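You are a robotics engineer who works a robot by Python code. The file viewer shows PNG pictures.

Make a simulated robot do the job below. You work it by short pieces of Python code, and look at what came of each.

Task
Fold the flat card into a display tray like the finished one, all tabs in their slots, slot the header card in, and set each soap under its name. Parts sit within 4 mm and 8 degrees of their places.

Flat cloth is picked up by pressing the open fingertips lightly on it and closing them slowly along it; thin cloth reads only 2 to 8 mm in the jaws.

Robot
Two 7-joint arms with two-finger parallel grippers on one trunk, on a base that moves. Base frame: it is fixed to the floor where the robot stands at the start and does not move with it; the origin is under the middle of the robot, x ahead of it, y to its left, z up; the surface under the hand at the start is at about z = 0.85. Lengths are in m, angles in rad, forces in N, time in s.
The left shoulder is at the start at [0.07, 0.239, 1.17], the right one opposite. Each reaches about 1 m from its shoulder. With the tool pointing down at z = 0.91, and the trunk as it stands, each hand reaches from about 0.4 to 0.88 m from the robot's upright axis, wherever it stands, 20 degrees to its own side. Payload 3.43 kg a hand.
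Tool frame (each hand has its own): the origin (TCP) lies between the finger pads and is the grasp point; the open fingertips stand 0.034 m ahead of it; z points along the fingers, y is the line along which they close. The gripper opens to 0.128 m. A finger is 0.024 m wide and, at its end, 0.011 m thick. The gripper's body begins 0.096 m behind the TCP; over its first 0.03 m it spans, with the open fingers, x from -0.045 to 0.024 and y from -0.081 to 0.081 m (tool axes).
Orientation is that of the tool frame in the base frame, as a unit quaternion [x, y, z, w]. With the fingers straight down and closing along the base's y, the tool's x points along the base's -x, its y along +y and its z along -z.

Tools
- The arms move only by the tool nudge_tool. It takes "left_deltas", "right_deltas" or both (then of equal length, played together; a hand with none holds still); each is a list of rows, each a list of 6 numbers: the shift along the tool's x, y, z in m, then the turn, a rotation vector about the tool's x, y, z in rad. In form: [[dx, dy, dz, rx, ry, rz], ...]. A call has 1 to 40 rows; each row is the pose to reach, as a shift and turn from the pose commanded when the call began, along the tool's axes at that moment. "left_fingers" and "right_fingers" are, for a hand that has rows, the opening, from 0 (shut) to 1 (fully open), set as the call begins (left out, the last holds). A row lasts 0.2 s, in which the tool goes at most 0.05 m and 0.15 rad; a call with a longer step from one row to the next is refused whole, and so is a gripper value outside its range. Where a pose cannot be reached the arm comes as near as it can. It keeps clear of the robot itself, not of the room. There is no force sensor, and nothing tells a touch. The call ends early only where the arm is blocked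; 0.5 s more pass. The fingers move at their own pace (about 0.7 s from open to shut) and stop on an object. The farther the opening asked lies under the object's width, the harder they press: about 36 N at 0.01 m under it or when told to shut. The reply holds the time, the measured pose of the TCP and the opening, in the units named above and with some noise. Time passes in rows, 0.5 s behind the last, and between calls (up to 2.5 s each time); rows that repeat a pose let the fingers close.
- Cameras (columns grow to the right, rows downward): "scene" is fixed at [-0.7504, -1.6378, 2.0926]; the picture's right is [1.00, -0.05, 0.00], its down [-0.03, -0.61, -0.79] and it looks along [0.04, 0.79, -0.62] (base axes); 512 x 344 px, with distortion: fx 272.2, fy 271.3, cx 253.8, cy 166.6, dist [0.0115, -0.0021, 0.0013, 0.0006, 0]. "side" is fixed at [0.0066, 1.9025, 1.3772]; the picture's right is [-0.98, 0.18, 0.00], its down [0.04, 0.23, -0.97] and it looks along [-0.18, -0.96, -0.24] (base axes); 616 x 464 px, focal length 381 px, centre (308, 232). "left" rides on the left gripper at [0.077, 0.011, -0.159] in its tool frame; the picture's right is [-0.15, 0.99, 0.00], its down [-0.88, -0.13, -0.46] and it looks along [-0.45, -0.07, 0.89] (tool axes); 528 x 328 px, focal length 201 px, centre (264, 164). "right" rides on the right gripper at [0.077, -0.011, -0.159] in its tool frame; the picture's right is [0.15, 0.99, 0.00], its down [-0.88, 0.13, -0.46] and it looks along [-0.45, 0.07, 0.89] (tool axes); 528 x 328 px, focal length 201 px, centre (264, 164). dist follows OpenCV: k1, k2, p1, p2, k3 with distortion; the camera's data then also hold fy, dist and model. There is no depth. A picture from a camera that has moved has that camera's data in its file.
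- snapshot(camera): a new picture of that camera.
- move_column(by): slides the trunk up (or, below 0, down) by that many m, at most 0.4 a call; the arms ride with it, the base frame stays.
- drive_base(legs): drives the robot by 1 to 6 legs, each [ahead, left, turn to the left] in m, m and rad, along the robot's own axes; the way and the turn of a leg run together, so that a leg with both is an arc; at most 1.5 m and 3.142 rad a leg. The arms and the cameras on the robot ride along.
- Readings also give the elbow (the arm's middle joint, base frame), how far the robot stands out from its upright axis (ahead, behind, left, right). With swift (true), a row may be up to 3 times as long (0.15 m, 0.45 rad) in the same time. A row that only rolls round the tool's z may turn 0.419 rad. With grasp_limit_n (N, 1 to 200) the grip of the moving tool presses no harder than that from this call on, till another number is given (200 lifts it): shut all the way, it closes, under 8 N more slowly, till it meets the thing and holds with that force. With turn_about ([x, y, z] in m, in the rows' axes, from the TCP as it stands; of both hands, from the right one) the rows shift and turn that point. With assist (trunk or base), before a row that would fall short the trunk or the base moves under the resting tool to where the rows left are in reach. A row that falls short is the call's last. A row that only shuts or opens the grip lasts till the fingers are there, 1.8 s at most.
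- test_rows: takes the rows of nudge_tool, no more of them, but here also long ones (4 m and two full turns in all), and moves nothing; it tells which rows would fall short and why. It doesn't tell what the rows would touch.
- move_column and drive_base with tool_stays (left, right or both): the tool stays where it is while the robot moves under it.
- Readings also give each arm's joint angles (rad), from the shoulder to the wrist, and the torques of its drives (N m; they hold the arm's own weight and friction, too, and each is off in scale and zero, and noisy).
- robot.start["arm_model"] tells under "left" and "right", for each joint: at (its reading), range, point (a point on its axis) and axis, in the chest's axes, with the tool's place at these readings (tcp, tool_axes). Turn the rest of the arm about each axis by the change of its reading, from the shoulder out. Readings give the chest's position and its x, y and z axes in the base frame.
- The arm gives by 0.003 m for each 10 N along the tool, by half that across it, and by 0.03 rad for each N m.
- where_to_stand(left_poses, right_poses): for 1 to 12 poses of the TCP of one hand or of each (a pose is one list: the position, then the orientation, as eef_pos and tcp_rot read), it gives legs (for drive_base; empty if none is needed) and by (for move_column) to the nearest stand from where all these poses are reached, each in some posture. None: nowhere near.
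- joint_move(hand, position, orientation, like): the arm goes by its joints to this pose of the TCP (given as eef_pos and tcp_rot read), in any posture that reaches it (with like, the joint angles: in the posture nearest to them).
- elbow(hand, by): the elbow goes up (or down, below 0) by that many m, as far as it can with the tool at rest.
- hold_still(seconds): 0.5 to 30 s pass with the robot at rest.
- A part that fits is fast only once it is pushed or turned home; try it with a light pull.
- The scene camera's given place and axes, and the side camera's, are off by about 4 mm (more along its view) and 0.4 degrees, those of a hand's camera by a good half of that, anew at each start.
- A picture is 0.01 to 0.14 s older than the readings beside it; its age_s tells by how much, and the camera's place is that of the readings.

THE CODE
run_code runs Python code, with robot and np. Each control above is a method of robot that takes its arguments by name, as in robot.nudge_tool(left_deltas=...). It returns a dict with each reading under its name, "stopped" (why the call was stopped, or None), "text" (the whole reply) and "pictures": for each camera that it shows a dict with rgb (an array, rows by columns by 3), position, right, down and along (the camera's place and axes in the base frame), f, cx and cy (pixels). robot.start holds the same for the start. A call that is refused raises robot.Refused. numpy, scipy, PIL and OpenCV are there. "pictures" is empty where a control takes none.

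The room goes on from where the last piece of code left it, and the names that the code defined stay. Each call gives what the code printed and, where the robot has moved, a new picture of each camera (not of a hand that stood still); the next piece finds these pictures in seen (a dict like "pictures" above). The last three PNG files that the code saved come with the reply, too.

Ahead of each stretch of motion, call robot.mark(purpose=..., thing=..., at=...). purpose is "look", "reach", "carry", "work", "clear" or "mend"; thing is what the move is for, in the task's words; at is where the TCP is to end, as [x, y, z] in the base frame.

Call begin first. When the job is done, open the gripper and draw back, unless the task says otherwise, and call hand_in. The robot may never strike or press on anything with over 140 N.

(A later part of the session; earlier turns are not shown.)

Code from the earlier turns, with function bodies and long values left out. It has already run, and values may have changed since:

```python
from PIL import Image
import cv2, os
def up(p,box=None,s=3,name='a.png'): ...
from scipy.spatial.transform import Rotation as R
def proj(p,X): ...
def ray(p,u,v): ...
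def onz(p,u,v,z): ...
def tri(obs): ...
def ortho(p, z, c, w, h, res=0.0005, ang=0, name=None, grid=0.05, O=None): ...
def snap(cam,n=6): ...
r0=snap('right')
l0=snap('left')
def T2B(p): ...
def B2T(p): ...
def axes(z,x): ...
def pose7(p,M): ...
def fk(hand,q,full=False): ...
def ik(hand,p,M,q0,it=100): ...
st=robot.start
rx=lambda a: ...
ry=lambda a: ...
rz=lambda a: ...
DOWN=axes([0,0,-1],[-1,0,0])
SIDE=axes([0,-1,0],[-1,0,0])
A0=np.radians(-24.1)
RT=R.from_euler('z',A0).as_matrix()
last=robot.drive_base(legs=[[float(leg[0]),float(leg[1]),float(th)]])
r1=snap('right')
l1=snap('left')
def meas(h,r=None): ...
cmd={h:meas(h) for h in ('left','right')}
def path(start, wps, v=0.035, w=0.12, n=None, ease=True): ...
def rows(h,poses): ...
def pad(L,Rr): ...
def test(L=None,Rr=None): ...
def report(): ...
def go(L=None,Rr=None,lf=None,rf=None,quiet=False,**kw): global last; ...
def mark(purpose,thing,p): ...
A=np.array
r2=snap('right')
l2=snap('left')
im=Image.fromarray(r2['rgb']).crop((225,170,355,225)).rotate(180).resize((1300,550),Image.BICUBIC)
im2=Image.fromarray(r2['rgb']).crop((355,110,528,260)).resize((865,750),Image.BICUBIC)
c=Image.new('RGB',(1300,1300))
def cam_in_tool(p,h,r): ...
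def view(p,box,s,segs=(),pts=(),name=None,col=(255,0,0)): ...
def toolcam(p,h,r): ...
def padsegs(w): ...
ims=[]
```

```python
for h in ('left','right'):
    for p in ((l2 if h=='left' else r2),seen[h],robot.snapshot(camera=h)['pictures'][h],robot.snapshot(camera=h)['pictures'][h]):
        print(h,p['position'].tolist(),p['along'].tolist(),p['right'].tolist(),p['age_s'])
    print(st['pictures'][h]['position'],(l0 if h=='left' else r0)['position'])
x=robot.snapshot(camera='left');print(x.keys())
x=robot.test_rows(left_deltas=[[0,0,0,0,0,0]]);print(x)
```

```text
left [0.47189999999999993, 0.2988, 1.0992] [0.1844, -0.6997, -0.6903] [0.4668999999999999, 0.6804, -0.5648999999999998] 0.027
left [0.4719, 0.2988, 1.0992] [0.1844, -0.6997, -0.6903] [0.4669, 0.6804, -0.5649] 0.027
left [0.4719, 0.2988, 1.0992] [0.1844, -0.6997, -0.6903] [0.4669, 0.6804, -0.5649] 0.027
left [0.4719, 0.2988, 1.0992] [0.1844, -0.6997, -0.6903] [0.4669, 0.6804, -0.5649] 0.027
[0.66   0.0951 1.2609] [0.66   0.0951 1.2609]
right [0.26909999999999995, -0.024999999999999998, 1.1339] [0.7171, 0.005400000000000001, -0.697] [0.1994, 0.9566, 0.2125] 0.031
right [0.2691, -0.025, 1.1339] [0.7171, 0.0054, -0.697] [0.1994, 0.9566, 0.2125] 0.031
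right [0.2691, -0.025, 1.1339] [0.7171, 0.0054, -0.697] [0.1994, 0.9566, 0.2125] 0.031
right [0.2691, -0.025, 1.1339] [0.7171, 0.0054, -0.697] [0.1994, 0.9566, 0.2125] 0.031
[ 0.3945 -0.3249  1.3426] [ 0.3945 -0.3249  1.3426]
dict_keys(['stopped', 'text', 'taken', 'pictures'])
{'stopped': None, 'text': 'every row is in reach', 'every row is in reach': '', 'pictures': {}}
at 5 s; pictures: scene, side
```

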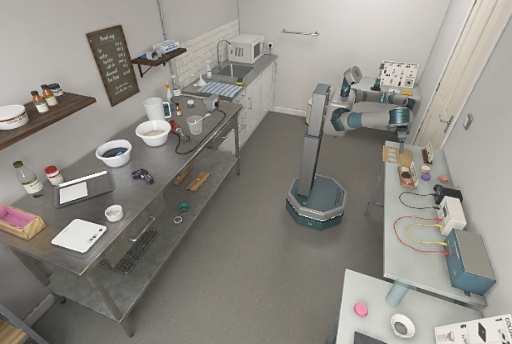

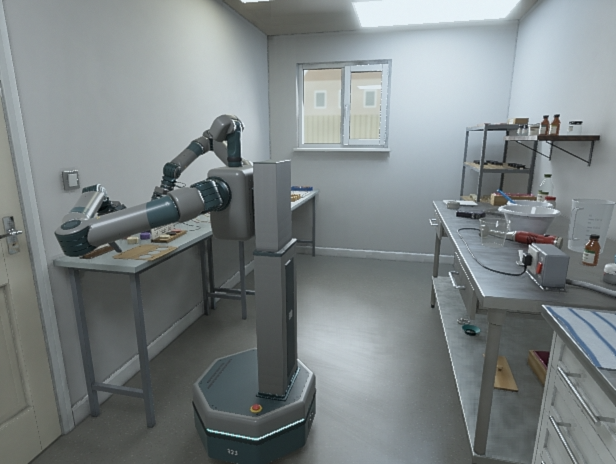

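```python
from scipy.optimize import least_squares
from scipy.ndimage import map_coordinates, gaussian_filter
def orth(M):
    U,_,Vt=np.linalg.svd(M);return U@Vt
NM={}
for h,s in (('left',1),('right',-1)):
    al=A([-0.4510,-s*0.0668,0.8900]);al/=np.linalg.norm(al)
    ri=np.cross(al,[0,0,1.]);ri/=np.linalg.norm(ri)
    if ri[1]<0: ri=-ri
    NM[h]=(A([0.0766,s*0.0111,-0.1590]),np.stack([ri,np.cross(al,ri),al],1))
print(NM)
def toolpose(p,h):   # table-frame tool pose from the camera data
    Mc=RT.T@orth(np.stack([p['right'],p['down'],p['along']],1)); M=Mc@NM[h][1].T
    return B2T(p['position'])-M@NM[h][0],M
CAL={'left':np.zeros(6),'right':np.zeros(6)}
def camT(p,h,c=None,dv=None):  # calibrated camera in the table frame
    c=CAL[h] if c is None else c
    t,M=toolpose(p,h)
    if dv is not None: t=t+dv[:3];M=R.from_rotvec(dv[3:]).as_matrix()@M
    Mc=M@R.from_rotvec(c[3:]).as_matrix()@NM[h][1]
    return dict(position=t+M@(NM[h][0]+c[:3]),right=Mc[:,0],down=Mc[:,1],along=Mc[:,2],f=p['f'],cx=p['cx'],cy=p['cy'],rgb=p['rgb'])
def camTool(p,h,c=None):
    c=CAL[h] if c is None else c
    Mc=R.from_rotvec(c[3:]).as_matrix()@NM[h][1]
    return dict(position=NM[h][0]+c[:3],right=Mc[:,0],down=Mc[:,1],along=Mc[:,2],f=p['f'],cx=p['cx'],cy=p['cy'],rgb=p['rgb'])
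for h,p in (('left',l2),('right',r2)):
    t,M=toolpose(p,h);print(h,t,(t-cmd[h][0])*1e3,np.degrees(R.from_matrix(M@cmd[h][1].T).as_rotvec()))
for h,p in (('left',l1),('right',r1)):
    t,M=toolpose(p,h);print(h,t)
TH=0.0015
G0=dict(fw=0.1045,fd=0.0955,fl=0.0155,dw=0.113,bk=0.1215,hu=0.054,hs=0.066,hr=0.0287,ft=0.0215,fe=0.080)
def outline(g):
    S=[] # (a,b,outward normal)
    for s in (1,-1):
        S+=[((0.085,s*g['fw']),(0.093,s*g['fw']),(0,s)),((0.006,s*(g['fw']+g['fl'])),(0.036,s*(g['fw']+g['fl'])),(0,s)),
            ((0.047,s*(g['fw']+g['ft'])),(0.059,s*(g['fw']+g['ft'])),(0,s)),((g['fe'],s*0.109),(g['fe'],s*0.117),(1,0)),
            ((-0.005,s*g['dw']),(-0.050,s*g['dw']),(0,s)),((-0.090,s*g['dw']),(-0.118,s*g['dw']),(0,s)),
            ((-g['bk'],s*0.06),(-g['bk'],s*0.109),(-1,0)),((g['fd'],s*0.058),(g['fd'],s*0.101),(1,0))]
    Pn=[];Nn=[]
    ns=[3,8,4,3,12,8,12,12]*2
    for (a,b,n),k in zip(S,ns):
        for t in np.linspace(0,1,k): Pn.append(A(a)*(1-t)+A(b)*t);Nn.append(n)
    for k in (-1,0,1):
        for a in np.arange(32)*np.pi/16:
            d=A([np.cos(a),np.sin(a)]);Pn.append(A([-g['hu'],k*g['hs']])+g['hr']*d);Nn.append(-d)
    return np.c_[A(Pn),np.zeros(len(Pn))],np.c_[A(Nn,float),np.zeros(len(Pn))]
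def cardpts(cp,g,cam):
    Pn,Nn=outline(g);Rz=rz(np.degrees(cp[3]));X=Pn@Rz.T+cp[:3];N=Nn@Rz.T
    vis=((cam['position']-X)*N).sum(1)>0
    X=X-np.outer(vis*0.4*TH,[0,0,1]);return X,N
def findedge(F,cam,X,N,rng=4,minc=18,tang=None):
    uv=proj(cam,X);T=np.cross(N,[0,0,1.]) if tang is None else tang
    tt=proj(cam,X+T*1e-4)-uv;tt/=np.linalg.norm(tt,axis=1)[:,None]+1e-12
    n=np.c_[tt[:,1],-tt[:,0]];n*=np.sign(((proj(cam,X+N*1e-4)-uv)*n).sum(1))[:,None]
    s=np.arange(-rng-1,rng+1.01,0.25);Q=uv[:,None]+s[None,:,None]*n[:,None]
    pr=map_coordinates(F,[Q[...,1]-.5,Q[...,0]-.5],order=3,mode='nearest')
    gr=pr[:,:-8]-pr[:,8:];k=gr.argmax(1);ok=(k>0)&(k<gr.shape[1]-1)&(gr.max(1)>minc)
    k=np.clip(k,1,gr.shape[1]-2);i=np.arange(len(k));a,b,c=gr[i,k-1],gr[i,k],gr[i,k+1]
    off=s[4:-4][k]+0.25*0.5*(a-c)/(a-2*b+c-1e-9)
    ok&=(uv[:,0]>6)&(uv[:,0]<522)&(uv[:,1]>6)&(uv[:,1]<322)
    return uv+off[:,None]*n,n,ok
def RB(p): 
    im=p['rgb'].astype(float);return im[...,0]-im[...,2]
def fingermask(h,p):
    m=np.zeros((328,528),np.uint8)
    polys={'left':[[(184,140),(203,140),(209,165),(170,240),(85,240),(160,160)],[(323,120),(340,120),(367,134),(440,200),(360,215),(323,150)]],
           'right':[[(184,119),(202,119),(202,148),(150,205),(85,195),(158,133)],[(323,138),(338,140),(362,160),(430,235),(355,230),(316,165)]]}
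    for q in polys[h]: cv2.fillPoly(m,[A(q,np.int32)],1)
    m[205:]=1;return m
views=[('left',l1),('right',r1),('left',l2),('right',r2),('right',r0)]
gk=list(G0)
FT={'left':[((1,-1),(198.6,143.8)),((-1,-1),(204.9,163.7)),((1,1),(328.1,125.2)),((-1,1),(328.0,147.3))],
    'right':[((1,-1),(197.7,123.4)),((-1,-1),(198.0,145.0)),((1,1),(326.2,141.3)),((-1,1),(320.2,162.4))]}
def unpack(x):
    return x[:4],dict(zip(gk,x[4:14])),{'left':x[14:20],'right':x[20:26]},x[26:29],x[29:].reshape(-1,6)
x=np.r_[0.407,0.213,0.8515,0,[G0[k] for k in gk],np.zeros(12),0.012,0.0645,0.034,np.zeros(6*len(views))]
def bundle(x,views,sv=(0.0003,0.0006)):
  for it,rng in enumerate((5,3,2)):
    cp,g,C,fg,dv=unpack(x);obs=[]
    for (h,p),d in zip(views,dv):
        cam=camT(p,h,C[h],d);X,N=cardpts(cp,g,cam);uv,n,ok=findedge(RB(p),cam,X,N,rng)
        m=fingermask(h,p);ii=np.clip(uv.astype(int),0,[527,327]);ok&=m[ii[:,1],ii[:,0]]==0
        obs.append((uv,n,ok))
    def res(x,show=False):
        cp,g,C,fg,dv=unpack(x);out=[]
        for (h,p),d,(uv,n,ok) in zip(views,dv,obs):
            cam=camT(p,h,C[h],d);X,N=cardpts(cp,g,cam);r=((proj(cam,X)-uv)*n).sum(1)[ok];out.append(r/0.6)
            if show: print(h,ok.sum(),'mad',np.median(abs(r)).round(2),'dv',d*1e3)
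            k=8 if p is r0 else 1
            out.append(d/np.r_[[sv[0]*k]*3,[sv[1]*k]*3])
        for h in C:
            cam=camTool(l2,h,C[h]);out.append(C[h]/np.r_[[0.002]*3,[0.004]*3])
            for (sx,sy),uv in FT[h]:
                r=proj(cam,[sx*fg[0],sy*fg[1],fg[2]])-uv;out.append(r/0.4)
                if show: print('  tip',r)
        out.append((fg-[0.012,0.064,0.034])/[0.0005,0.001,0.0005])
        return np.concatenate(out)
    s=least_squares(res,x,loss='soft_l1',x_scale=1e-3);x=s.x
  res(x,True);cp,g,C,fg,dv=unpack(x)
  sd=np.sqrt(np.diag(np.linalg.inv(s.jac.T@s.jac)))
  print(cp,sd[:4]);print({k:round(v*1e3,1) for k,v in g.items()});print({h:C[h]*1e3 for h in C},fg)
  return x
x=bundle(x,views)
```

```text
{'left': (array([ 0.0766,  0.0111, -0.159 ]), array([[-0.1465, -0.8804, -0.451 ],
       [ 0.9892, -0.1304, -0.0668],
       [ 0.    , -0.4559,  0.89  ]])), 'right': (array([ 0.0766, -0.0111, -0.159 ]), array([[ 0.1465, -0.8804, -0.451 ],
       [ 0.9892,  0.1304,  0.0668],
       [-0.    , -0.4559,  0.89  ]]))}
left [0.3859 0.3655 0.9754] [0.897  0.4825 0.3915] [ 0.1348 -0.2277  0.0272]
right [0.3686 0.1394 1.0082] [-1.3849 -0.5597 -1.8482] [0.1697 0.0782 0.0675]
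left [0.5895 0.3182 1.1006]
right [ 0.3215 -0.0778  1.1848]
left 30 mad 0.05 dv [-0.0872 -0.0007  0.0014  0.0006  0.0851  0.0166]
right 131 mad 0.05 dv [-0.4343 -0.0338 -0.0415 -0.0771  0.3928  0.2392]
left 147 mad 0.07 dv [ 0.1272  0.0385 -0.2554  0.0139 -0.0108  0.1534]
right 148 mad 0.09 dv [ 0.3328 -0.0202  0.3949  0.0869 -0.3157 -0.1221]
right 150 mad 0.04 dv [-0.6172  1.1511 -0.3015  1.3412  0.0197 -1.2662]
  tip [-0.2833 -0.3768]
  tip [-0.1851  0.0747]
  tip [0.03   0.1503]
  tip [0.1179 0.1671]
  tip [ 0.433  -0.3198]
  tip [0.0253 0.0404]
  tip [-0.0454  0.7132]
  tip [-0.368  -0.2775]
Traceback (most recent call last):
  File "code13", line 104, in <module>
    x=bundle(x,views)
  File "code13", line 101, in bundle
    sd=np.sqrt(np.diag(np.linalg.inv(s.jac.T@s.jac)))
                       ~~~~~~~~~~~~~^^^^^^^^^^^^^^^
numpy.linalg.LinAlgError: Singular matrix
at 5 s; pictures: none, as the robot has not moved
```

```python
_inv=np.linalg.inv
np.linalg.inv=lambda M:np.linalg.pinv(M)
x=bundle(x,views)
np.linalg.inv=_inv
cp,G,C,fg,dv=unpack(x);CAL.update({h:C[h].copy() for h in C})
def orthoC(cam,O,M,c,w,h,res,name=None,grid=0.01):
    # plane with origin O, axes M[:,0] (up), M[:,1] (left)
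    W=int(w/res);H=int(h/res);jj,ii=np.meshgrid(np.arange(W),np.arange(H))
    a=c[0]-(ii-H/2)*res;b=c[1]-(jj-W/2)*res
    X=A(O)+a[...,None]*M[:,0]+b[...,None]*M[:,1]
    uv=proj(cam,X).astype(np.float32)-0.5
    im=cv2.remap(cam['rgb'],uv[...,0],uv[...,1],cv2.INTER_CUBIC)
    if grid:
        ga=np.arange(np.ceil((c[0]-h/2)/grid),np.floor((c[0]+h/2)/grid)+1)*grid;gb=np.arange(np.ceil((c[1]-w/2)/grid),np.floor((c[1]+w/2)/grid)+1)*grid
        for g in ga:
            i=int(round(H/2-(g-c[0])/res))
            for g2 in gb: cv2.drawMarker(im,(int(round(W/2-(g2-c[1])/res)),i),(0,0,255),cv2.MARKER_CROSS,5,1)
            cv2.putText(im,'%d'%round(g*1e3),(2,i+4),0,0.4,(255,0,0),1)
        for g in gb: cv2.putText(im,'%d'%round(g*1e3),(int(round(W/2-(g-c[1])/res))-12,12),0,0.4,(255,0,0),1)
    if name: Image.fromarray(im).save(name)
    return im
Mc=rz(np.degrees(cp[3]))
orthoC(camT(l2,'left',dv=dv[2]),cp[:3],Mc,(-0.015,0.0),0.27,0.235,0.0002,'a.png')
orthoC(camT(r2,'right',dv=dv[3]),cp[:3],Mc,(-0.015,0.0),0.27,0.235,0.0002,'b.png')
```

```text
left 30 mad 0.05 dv [-0.0872 -0.0007  0.0014  0.0006  0.0851  0.0166]
right 131 mad 0.05 dv [-0.4343 -0.0338 -0.0415 -0.0771  0.3928  0.2392]
left 147 mad 0.07 dv [ 0.1272  0.0385 -0.2554  0.0139 -0.0108  0.1534]
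right 148 mad 0.09 dv [ 0.3328 -0.0202  0.3949  0.0869 -0.3157 -0.1221]
right 150 mad 0.04 dv [-0.6172  1.1511 -0.3015  1.3412  0.0197 -1.2662]
  tip [-0.2833 -0.3768]
  tip [-0.1851  0.0747]
  tip [0.03   0.1503]
  tip [0.1179 0.1671]
  tip [ 0.433  -0.3198]
  tip [0.0253 0.0404]
  tip [-0.0454  0.7132]
  tip [-0.368  -0.2775]
code13:101: RuntimeWarning: invalid value encountered in sqrt
  sd=np.sqrt(np.diag(np.linalg.inv(s.jac.T@s.jac)))
[10.2863  0.2916  0.8509  0.0077] [0.0005 0.018  0.0008 0.0018]
{'fw': np.float64(666.0), 'fd': np.float64(-9782.2), 'fl': np.float64(-581.3), 'dw': np.float64(113.8), 'bk': np.float64(9998.7), 'hu': np.float64(9931.0), 'hs': np.float64(66.0), 'hr': np.float64(29.0), 'ft': np.float64(-568.3), 'fe': np.float64(-9797.8)}
{'left': array([-1.0036,  0.1892,  2.6405, -0.6676, -0.6038, -2.8759]), 'right': array([-1.5283,  1.4685, -0.7752, -1.3226, -0.2335, -6.1149])} [0.0117 0.065  0.034 ]
at 5 s; pictures: a.png, b.png
```

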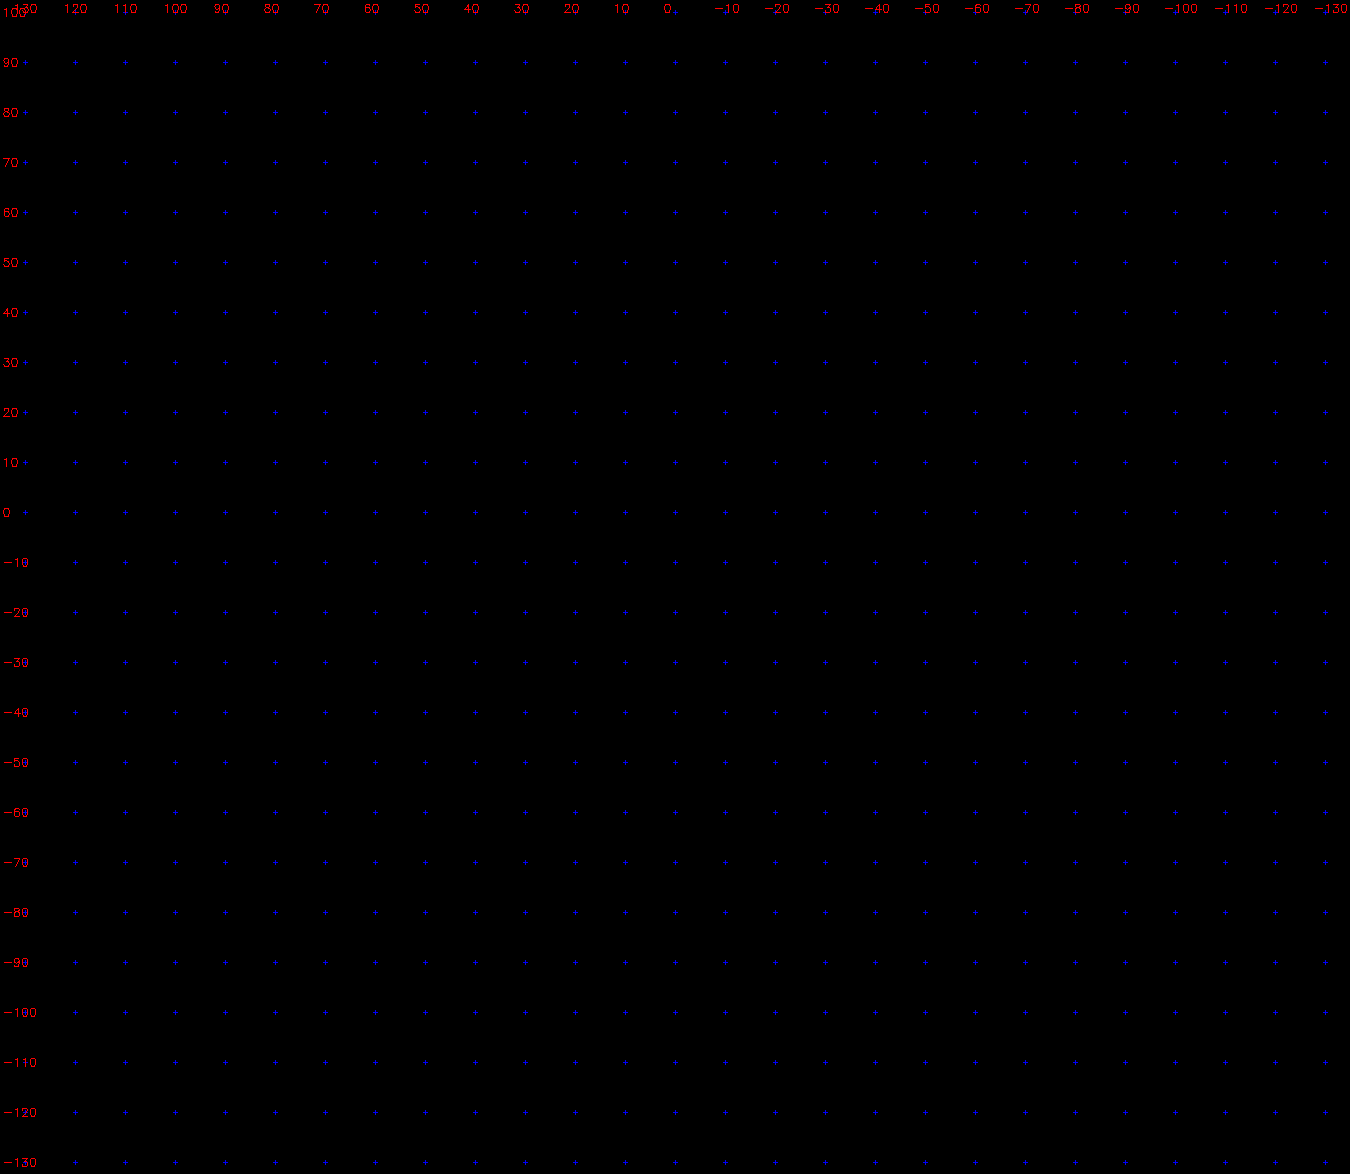

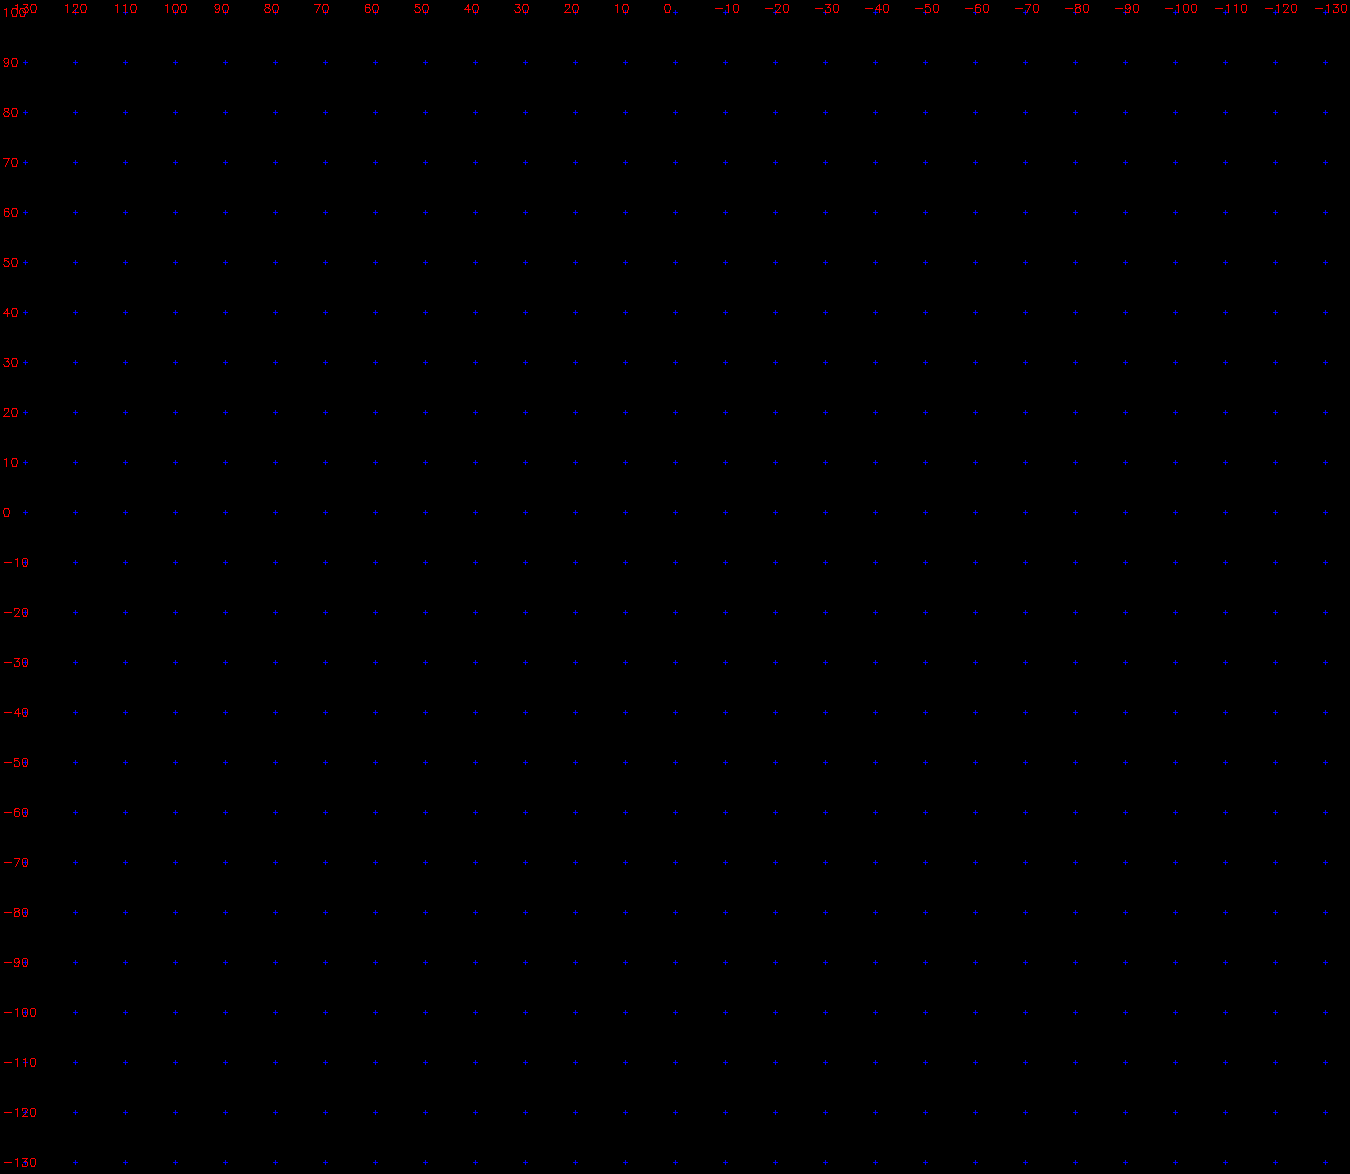

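```python
def bundle(x,views,sv=(0.0003,0.0006)):
  for it,rng in enumerate((5,3,2)):
    cp,g,C,fg,dv=unpack(x);obs=[]
    for (h,p),d in zip(views,dv):
        cam=camT(p,h,C[h],d);X,N=cardpts(cp,g,cam);uv,n,ok=findedge(RB(p),cam,X,N,rng)
        m=fingermask(h,p);ii=np.clip(uv.astype(int),0,[527,327]);ok&=m[ii[:,1],ii[:,0]]==0
        obs.append((uv,n,ok))
    def res(x,show=False):
        cp,g,C,fg,dv=unpack(x);out=[]
        for (h,p),d,(uv,n,ok) in zip(views,dv,obs):
            cam=camT(p,h,C[h],d);X,N=cardpts(cp,g,cam);r=((proj(cam,X)-uv)*n).sum(1)[ok];out.append(r/0.6)
            if show: print(h,ok.sum(),'mad',np.median(abs(r)).round(2),'dv',d*1e3)
            k=8 if p is r0 else 1
            out.append(d/np.r_[[sv[0]*k]*3,[sv[1]*k]*3])
        for h in C:
            cam=camTool(l2,h,C[h]);out.append(C[h]/np.r_[[0.002]*3,[0.004]*3])
            for (sx,sy),uv in FT[h]:
                r=proj(cam,[sx*fg[0],sy*fg[1],fg[2]])-uv;out.append(r/0.4)
        out.append((fg-[0.012,0.064,0.034])/[0.0005,0.001,0.0005])
        out.append(A([(g[k]-G0[k])/(0.0001 if k=='hu' else 0.003) for k in gk]))
        return np.concatenate(out)
    s=least_squares(res,x,loss='soft_l1',x_scale=1e-3);x=s.x
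  res(x,True);cp,g,C,fg,dv=unpack(x)
  sd=np.sqrt(np.diag(np.linalg.inv(s.jac.T@s.jac)))
  print(cp,sd[:4]);print({k:round(float(v)*1e3,1) for k,v in g.items()});print({h:C[h]*1e3 for h in C},fg)
  return x
x=np.r_[0.407,0.213,0.8515,0,[G0[k] for k in gk],np.zeros(12),0.012,0.0645,0.034,np.zeros(6*len(views))]
x=bundle(x,views)
cp,G,C,fg,dv=unpack(x);CAL.update({h:C[h].copy() for h in C})
Mc=rz(np.degrees(cp[3]))
orthoC(camT(l2,'left',dv=dv[2]),cp[:3],Mc,(-0.015,0.0),0.27,0.235,0.0002,'a.png')
orthoC(camT(r2,'right',dv=dv[3]),cp[:3],Mc,(-0.015,0.0),0.27,0.235,0.0002,'b.png')
```

```text
left 57 mad 0.05 dv [-0.0564  0.1004 -0.0421  0.1415  0.0359  0.0285]
right 191 mad 0.07 dv [-0.5104 -0.008  -0.0628 -0.0924  0.4631  0.2007]
left 212 mad 0.08 dv [ 0.1077  0.0039 -0.148  -0.1178 -0.0173  0.0997]
right 210 mad 0.08 dv [ 0.3469 -0.1121  0.3696  0.0883 -0.4022 -0.1043]
right 219 mad 0.05 dv [-0.9829  0.9628  0.1872  1.2004 -0.7752 -1.3866]
[0.4098 0.2152 0.8508 0.0074] [0.0006 0.0003 0.0007 0.0017]
{'fw': 104.8, 'fd': 94.9, 'fl': 15.7, 'dw': 112.9, 'bk': 121.7, 'hu': 54.0, 'hs': 66.0, 'hr': 29.0, 'ft': 21.0, 'fe': 79.3}
{'left': array([-0.8932,  0.3271,  2.9591, -0.4422, -1.6758, -1.9623]), 'right': array([-1.3486,  1.4773, -0.6438, -1.0881, -1.177 , -6.1198])} [0.0117 0.0649 0.034 ]
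at 5 s; pictures: a.png, b.png
```

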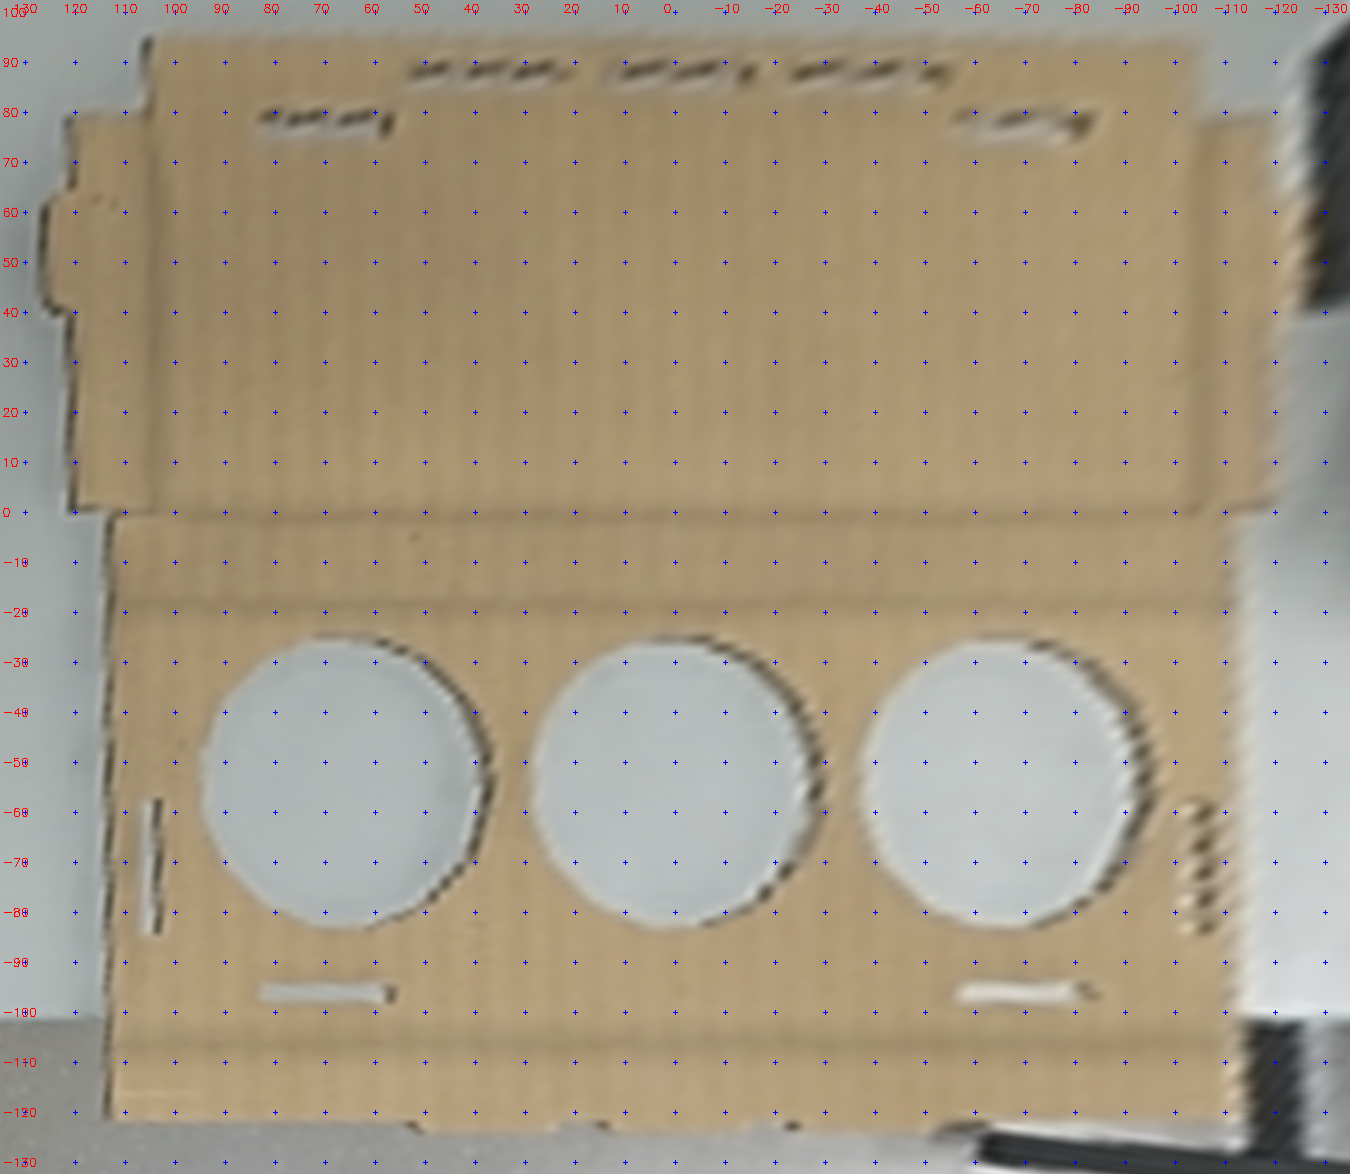

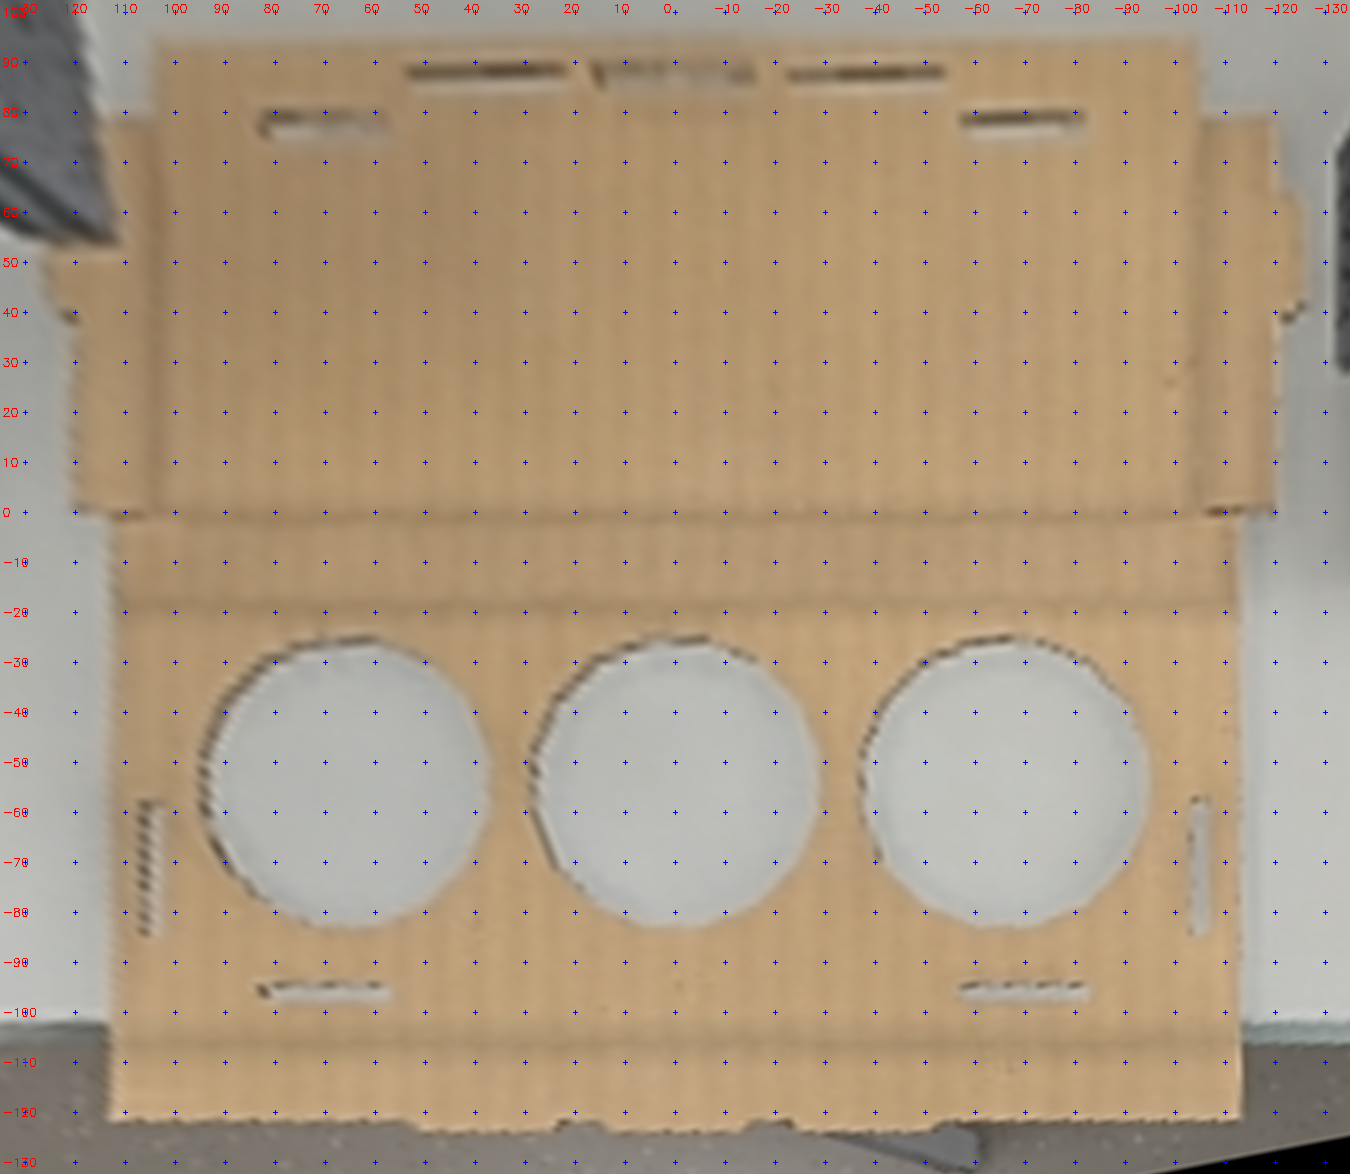

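```python
cpB=T2B(cp[:3]); A0=A0+cp[3]; RT=R.from_euler('z',A0).as_matrix(); C0=B2T(cpB); print(np.degrees(A0),C0)
cmd['left']=toolpose(l2,'left'); cmd['right']=toolpose(r2,'right')
cl=camT(l2,'left')
for uv in [(372.5,38.7),(362,150)]: print('corner/edge',onz(cl,*uv,0.8493))
print(onz(camT(r2,'right'),409.5,68.5,0.8493))
orthoC(cl,[0,0,0.8493],np.eye(3),(0.40,0.39),0.16,0.26,0.0003,'a.png')
ZM=C0[2]-0.00075
def look(h,n=5,rebase=False):
    p=snap(h,n);t,M=toolpose(p,h)
    print(h,'true',t,'err',np.round((t-cmd[h][0])*1e3,2),np.round(np.degrees(R.from_matrix(M@cmd[h][1].T).as_rotvec()),2))
    if rebase: cmd[h]=(t,M)
    return p
g3=C0+A([-0.125,0.117,-0.00075])
Lp=path(cmd['left'],[(g3+A([0.012,0.055,0.065]),rx(-68)@DOWN),(g3+A([0,0.045,0.008]),rx(-88)@DOWN),(g3+A([0,0.028,0]),SIDE),(g3,SIDE)])
test(Lp);print(len(Lp),g3)
mark('reach','flat card: back wall',g3)
go(Lp,lf=0.28)
l3=look('left');r3=snap('right')
up(l3,None,2.6,'b.png')
```

```text
-23.67845459157862 [0.4114 0.2121 0.8508]
corner/edge [0.3103 0.4191 0.8493]
corner/edge [0.4283 0.4171 0.8493]
[0.3099 0.4107 0.8493]
every row is in reach
11 [0.2864 0.3291 0.85  ]
["left joints allow a turn about the tool's z of: [3.316, -3.316]"]
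left p [0.2846 0.3273 0.8535] err mm [-1.8 -1.9  3.5] rot err deg [-0.42  0.41  0.01] w 0.0366
    q [0.257, 0.866, -0.738, 1.967, 2.421, -0.791, -0.065] tq [15.61, 11.58, 5.12, 9.71, 0.48, 0.16, -0.53] elbow [0.0256 0.7832 0.8898]
right p [0.3705 0.1353 1.0085] err mm [ 0.8 -1.5  0.3] rot err deg [-0.11 -0.1  -0.11] w 0.1278
    q [-0.937, 2.56, 0.972, 2.248, -1.56, 0.813, -1.576] tq [22.21, 4.79, 7.69, -2.97, -0.23, -0.67, -0.12] elbow [ 0.2339 -0.2229  1.3741]
left true [0.2844 0.328  0.8544] err [-1.98 -1.16  4.36] [-0.34  0.28 -0.12]
at 8 s; pictures: scene, left, side, a.png, b.png
```

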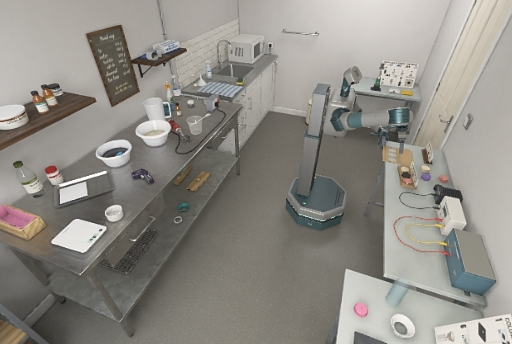

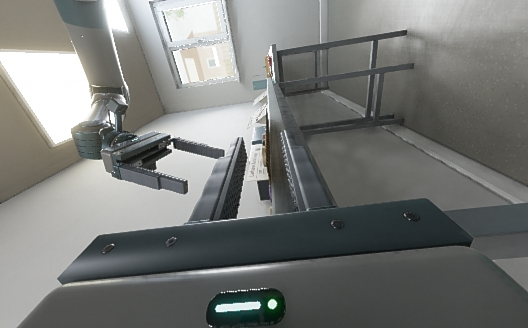

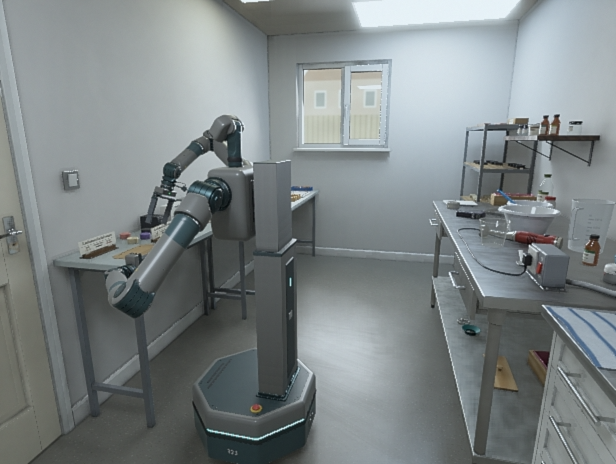

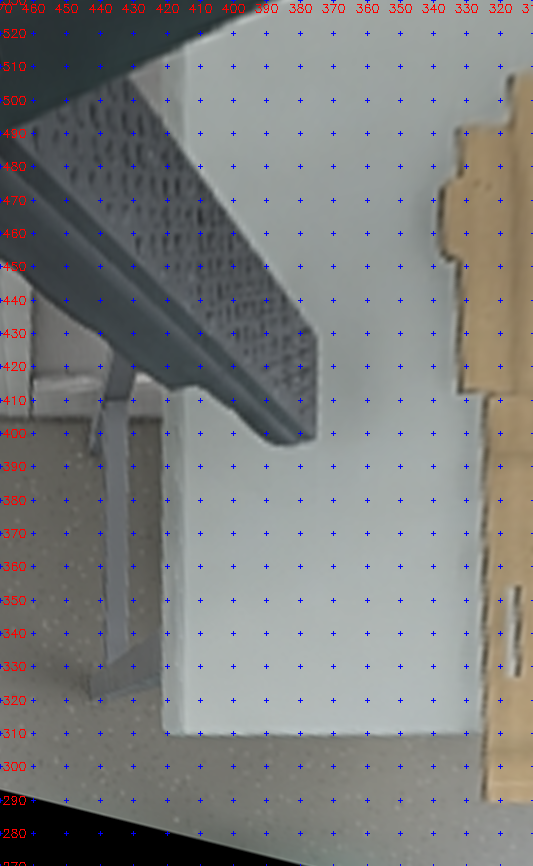

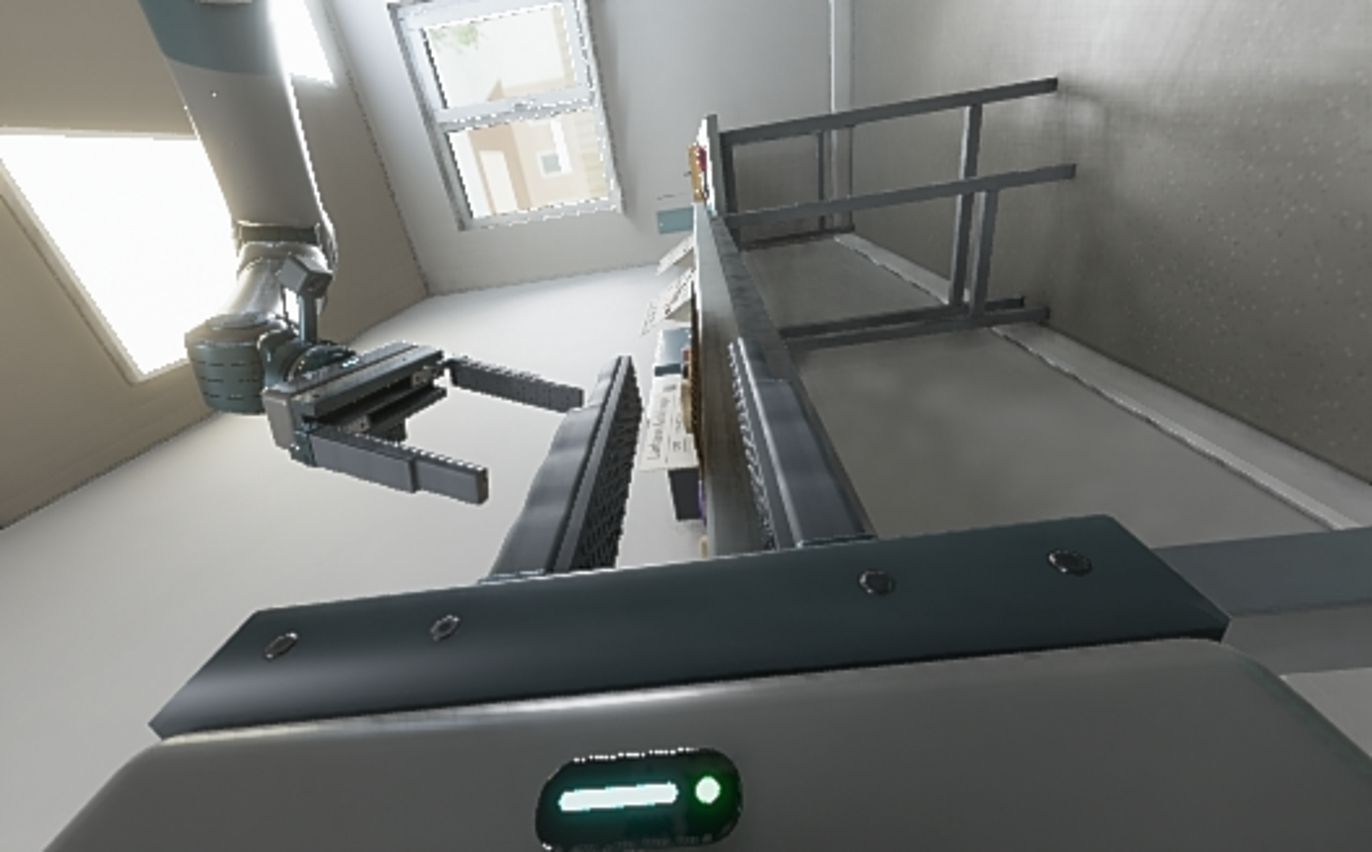

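```python
print(toolpose(seen['left'],'left')[0])
l3=look('left');r3=look('right')
def cardsegs(O,yaw=0,h1=0,h2=0,h3=0,fl=0,fr=0,parts='fwdbLR'):
    # mid-surface outlines; O = centre of the front crease on the mid-plane
    Rz=rz(yaw);S=[]
    def add(pts,Rm=np.eye(3),t=np.zeros(3)):
        Pn=np.c_[A(pts,float)*1e-3,np.zeros(len(pts))];S.append((Pn@Rm.T+t)@Rz.T+O)
    rect=lambda u0,u1,v0,v1:[(u0,v0),(u1,v0),(u1,v1),(u0,v1),(u0,v0)]
    if 'f' in parts:
        add(rect(0,95.5,-104.8,104.8))
        for v in (-38,0,38): add(rect(85.5,89.7,v-16.3,v+16.3))
        for v in (-69.8,69.8): add(rect(75.6,80.4,v-13.3,v+13.3))
    for c,s,a in (('L',1,fl),('R',-1,fr)):
        if c in parts: add([(1,0),(1,s*15.7),(40.5,s*15.7),(42.5,s*21),(62.5,s*21),(64.5,s*15.7),(79.9,s*15.7),(79.9,0)],rx(s*a),A([0,s*0.1048,0]))
    R1=ry(h1);t1=R1@A([-0.0178,0,0]);R2=ry(h1+h2);t2=t1+R2@A([-0.0876,0,0]);R3=ry(h1+h2+h3)
    if 'w' in parts: add(rect(0,-17.8,-113,113),R1)
    if 'd' in parts:
        add(rect(0,-87.6,-113,113),R2,t1)
        for k in (-1,0,1): add([(-35.6+29*np.cos(a),66*k+29*np.sin(a)) for a in np.linspace(0,2*np.pi,33)],R2,t1)
        for s in (-1,1): add(rect(-39,-66,s*102.8,s*106.8),R2,t1);add(rect(-75.8,-79.6,s*56.5,s*83.1),R2,t1)
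    if 'b' in parts:
        q=[(0,-113),(-15.7,-113)]
        for v in (-38,0,38): q+=[(-15.7,v-15.3),(-18,v-13.5),(-18,v+13.5),(-15.7,v+15.3)]
        add(q+[(-15.7,113),(0,113)],R3,t2)
    return S
def fingersegs(pose,w):
    t,M=pose;return [A(s)@M.T+t for s in padsegs(w)]
O0=C0+A([-0.0006,0,-0.00075])
view(camT(r3,'right'),(190,0,420,170),6,cardsegs(O0)+fingersegs(toolpose(l3,'left'),0.0366),name='a.png')
view(camT(l3,'left'),(215,70,335,220),8,cardsegs(O0,parts='b')+fingersegs(toolpose(l3,'left'),0.0366),name='b.png');
```

```text
[0.2844 0.328  0.8544]
left true [0.2844 0.328  0.8544] err [-1.98 -1.16  4.36] [-0.34  0.28 -0.12]
right true [0.3696 0.1369 1.0082] err [-0.02  0.17  0.06] [-0.03  0.01  0.01]
at 8 s; pictures: a.png, b.png
```

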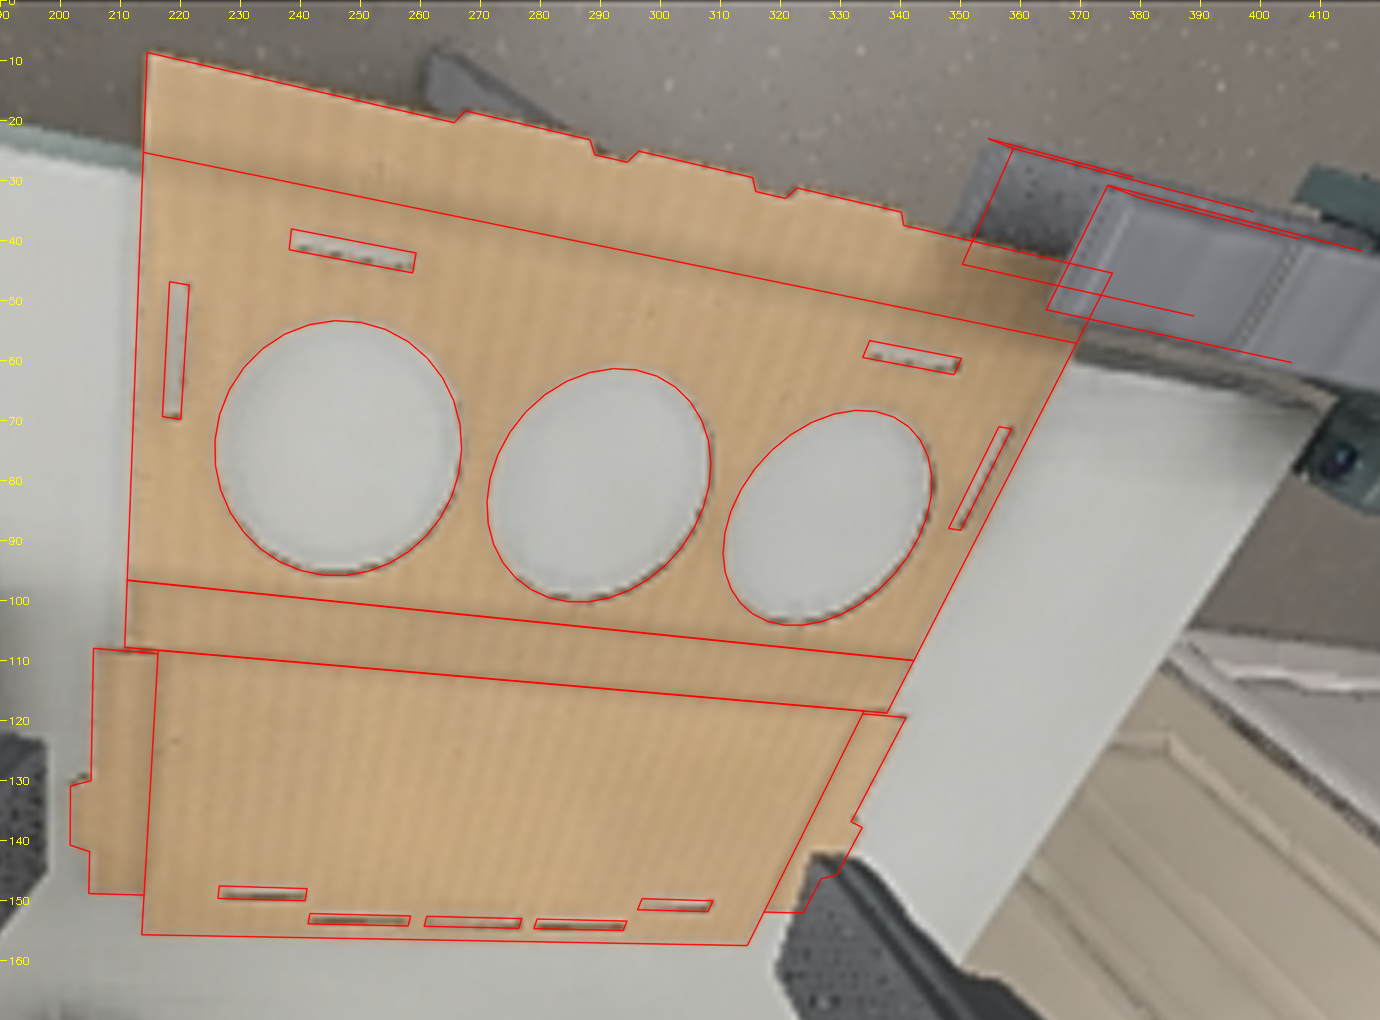

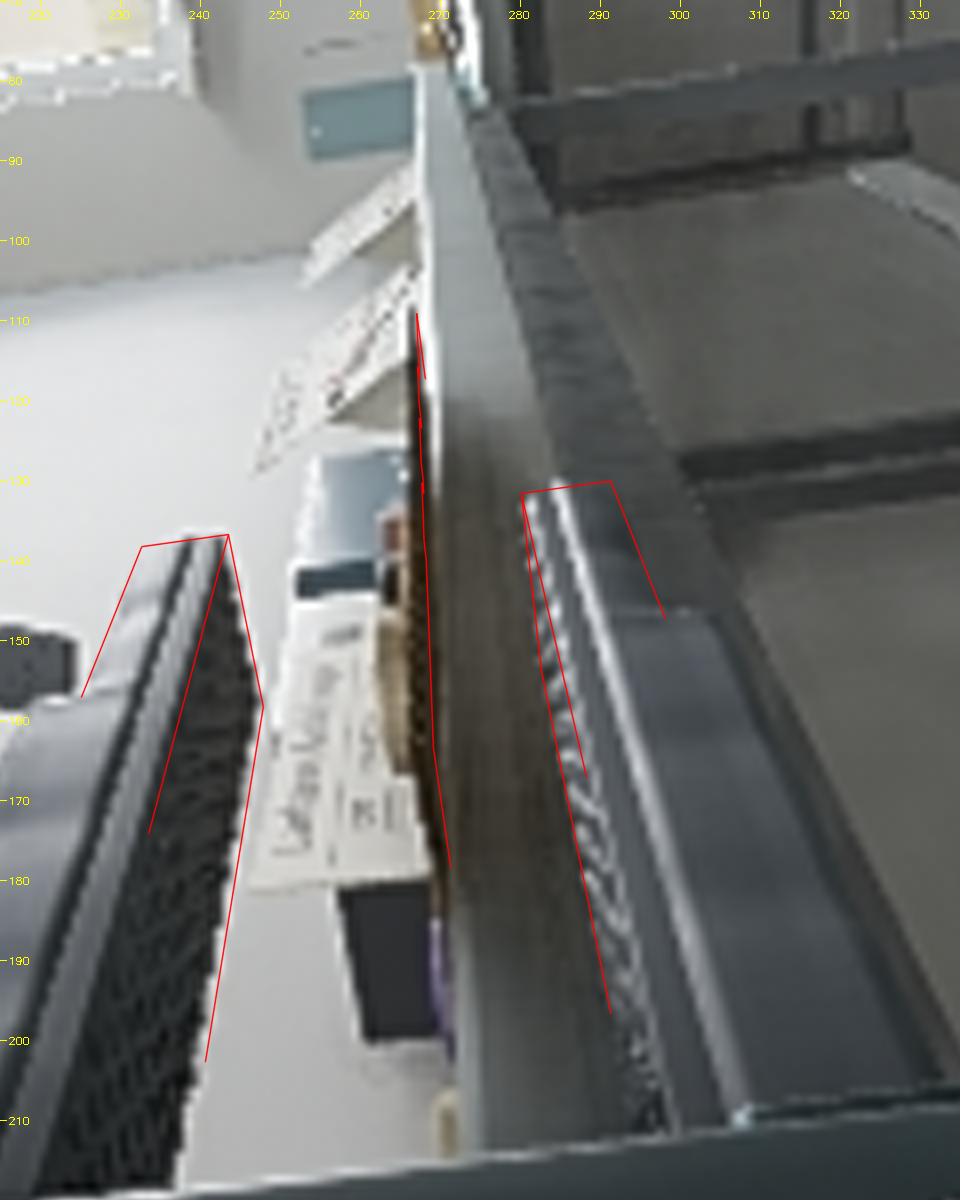

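```python
ZM=0.8507;O0[2]=ZM;g3[2]=ZM
cmd['left']=toolpose(l3,'left')
go([(g3,SIDE)],quiet=True)
l4=look('left')
if np.linalg.norm(toolpose(l4,'left')[0]-g3)<0.002:
    go([cmd['left']],lf=0)
    l4=look('left');r4=snap('right')
    view(camT(r4,'right'),(190,0,420,170),6,cardsegs(O0)+fingersegs(toolpose(l4,'left'),0.0015),name='a.png')
```

```text
["left joints allow a turn about the tool's z of: [3.316, -3.491]"]
left true [0.2867 0.3283 0.849 ] err [ 0.28 -0.8  -1.7 ] [0.25 0.16 0.06]
["left joints allow a turn about the tool's z of: [3.316, -3.491]"]
left p [0.2877 0.3305 0.8509] err mm [1.3 1.3 0.2] rot err deg [ 0.03 -0.16  0.01] w 0.0011
    q [0.258, 0.864, -0.738, 1.957, 2.416, -0.796, -0.07] tq [12.3, 11.32, 3.5, 7.3, 0.02, 0.1, -0.44] elbow [0.0315 0.7815 0.8887]
right p [0.3701 0.1351 1.0086] err mm [ 0.5 -1.6  0.4] rot err deg [-0.01 -0.1   0.02] w 0.1278
    q [-0.939, 2.56, 0.972, 2.248, -1.562, 0.813, -1.576] tq [21.61, 4.77, 6.94, -3.27, -0.28, -0.71, -0.17] elbow [ 0.232  -0.2205  1.3754]
left true [0.287  0.3297 0.8507] err [0.64 0.54 0.01] [-0.08 -0.15  0.03]
at 9 s; pictures: scene, left, side, a.png
```

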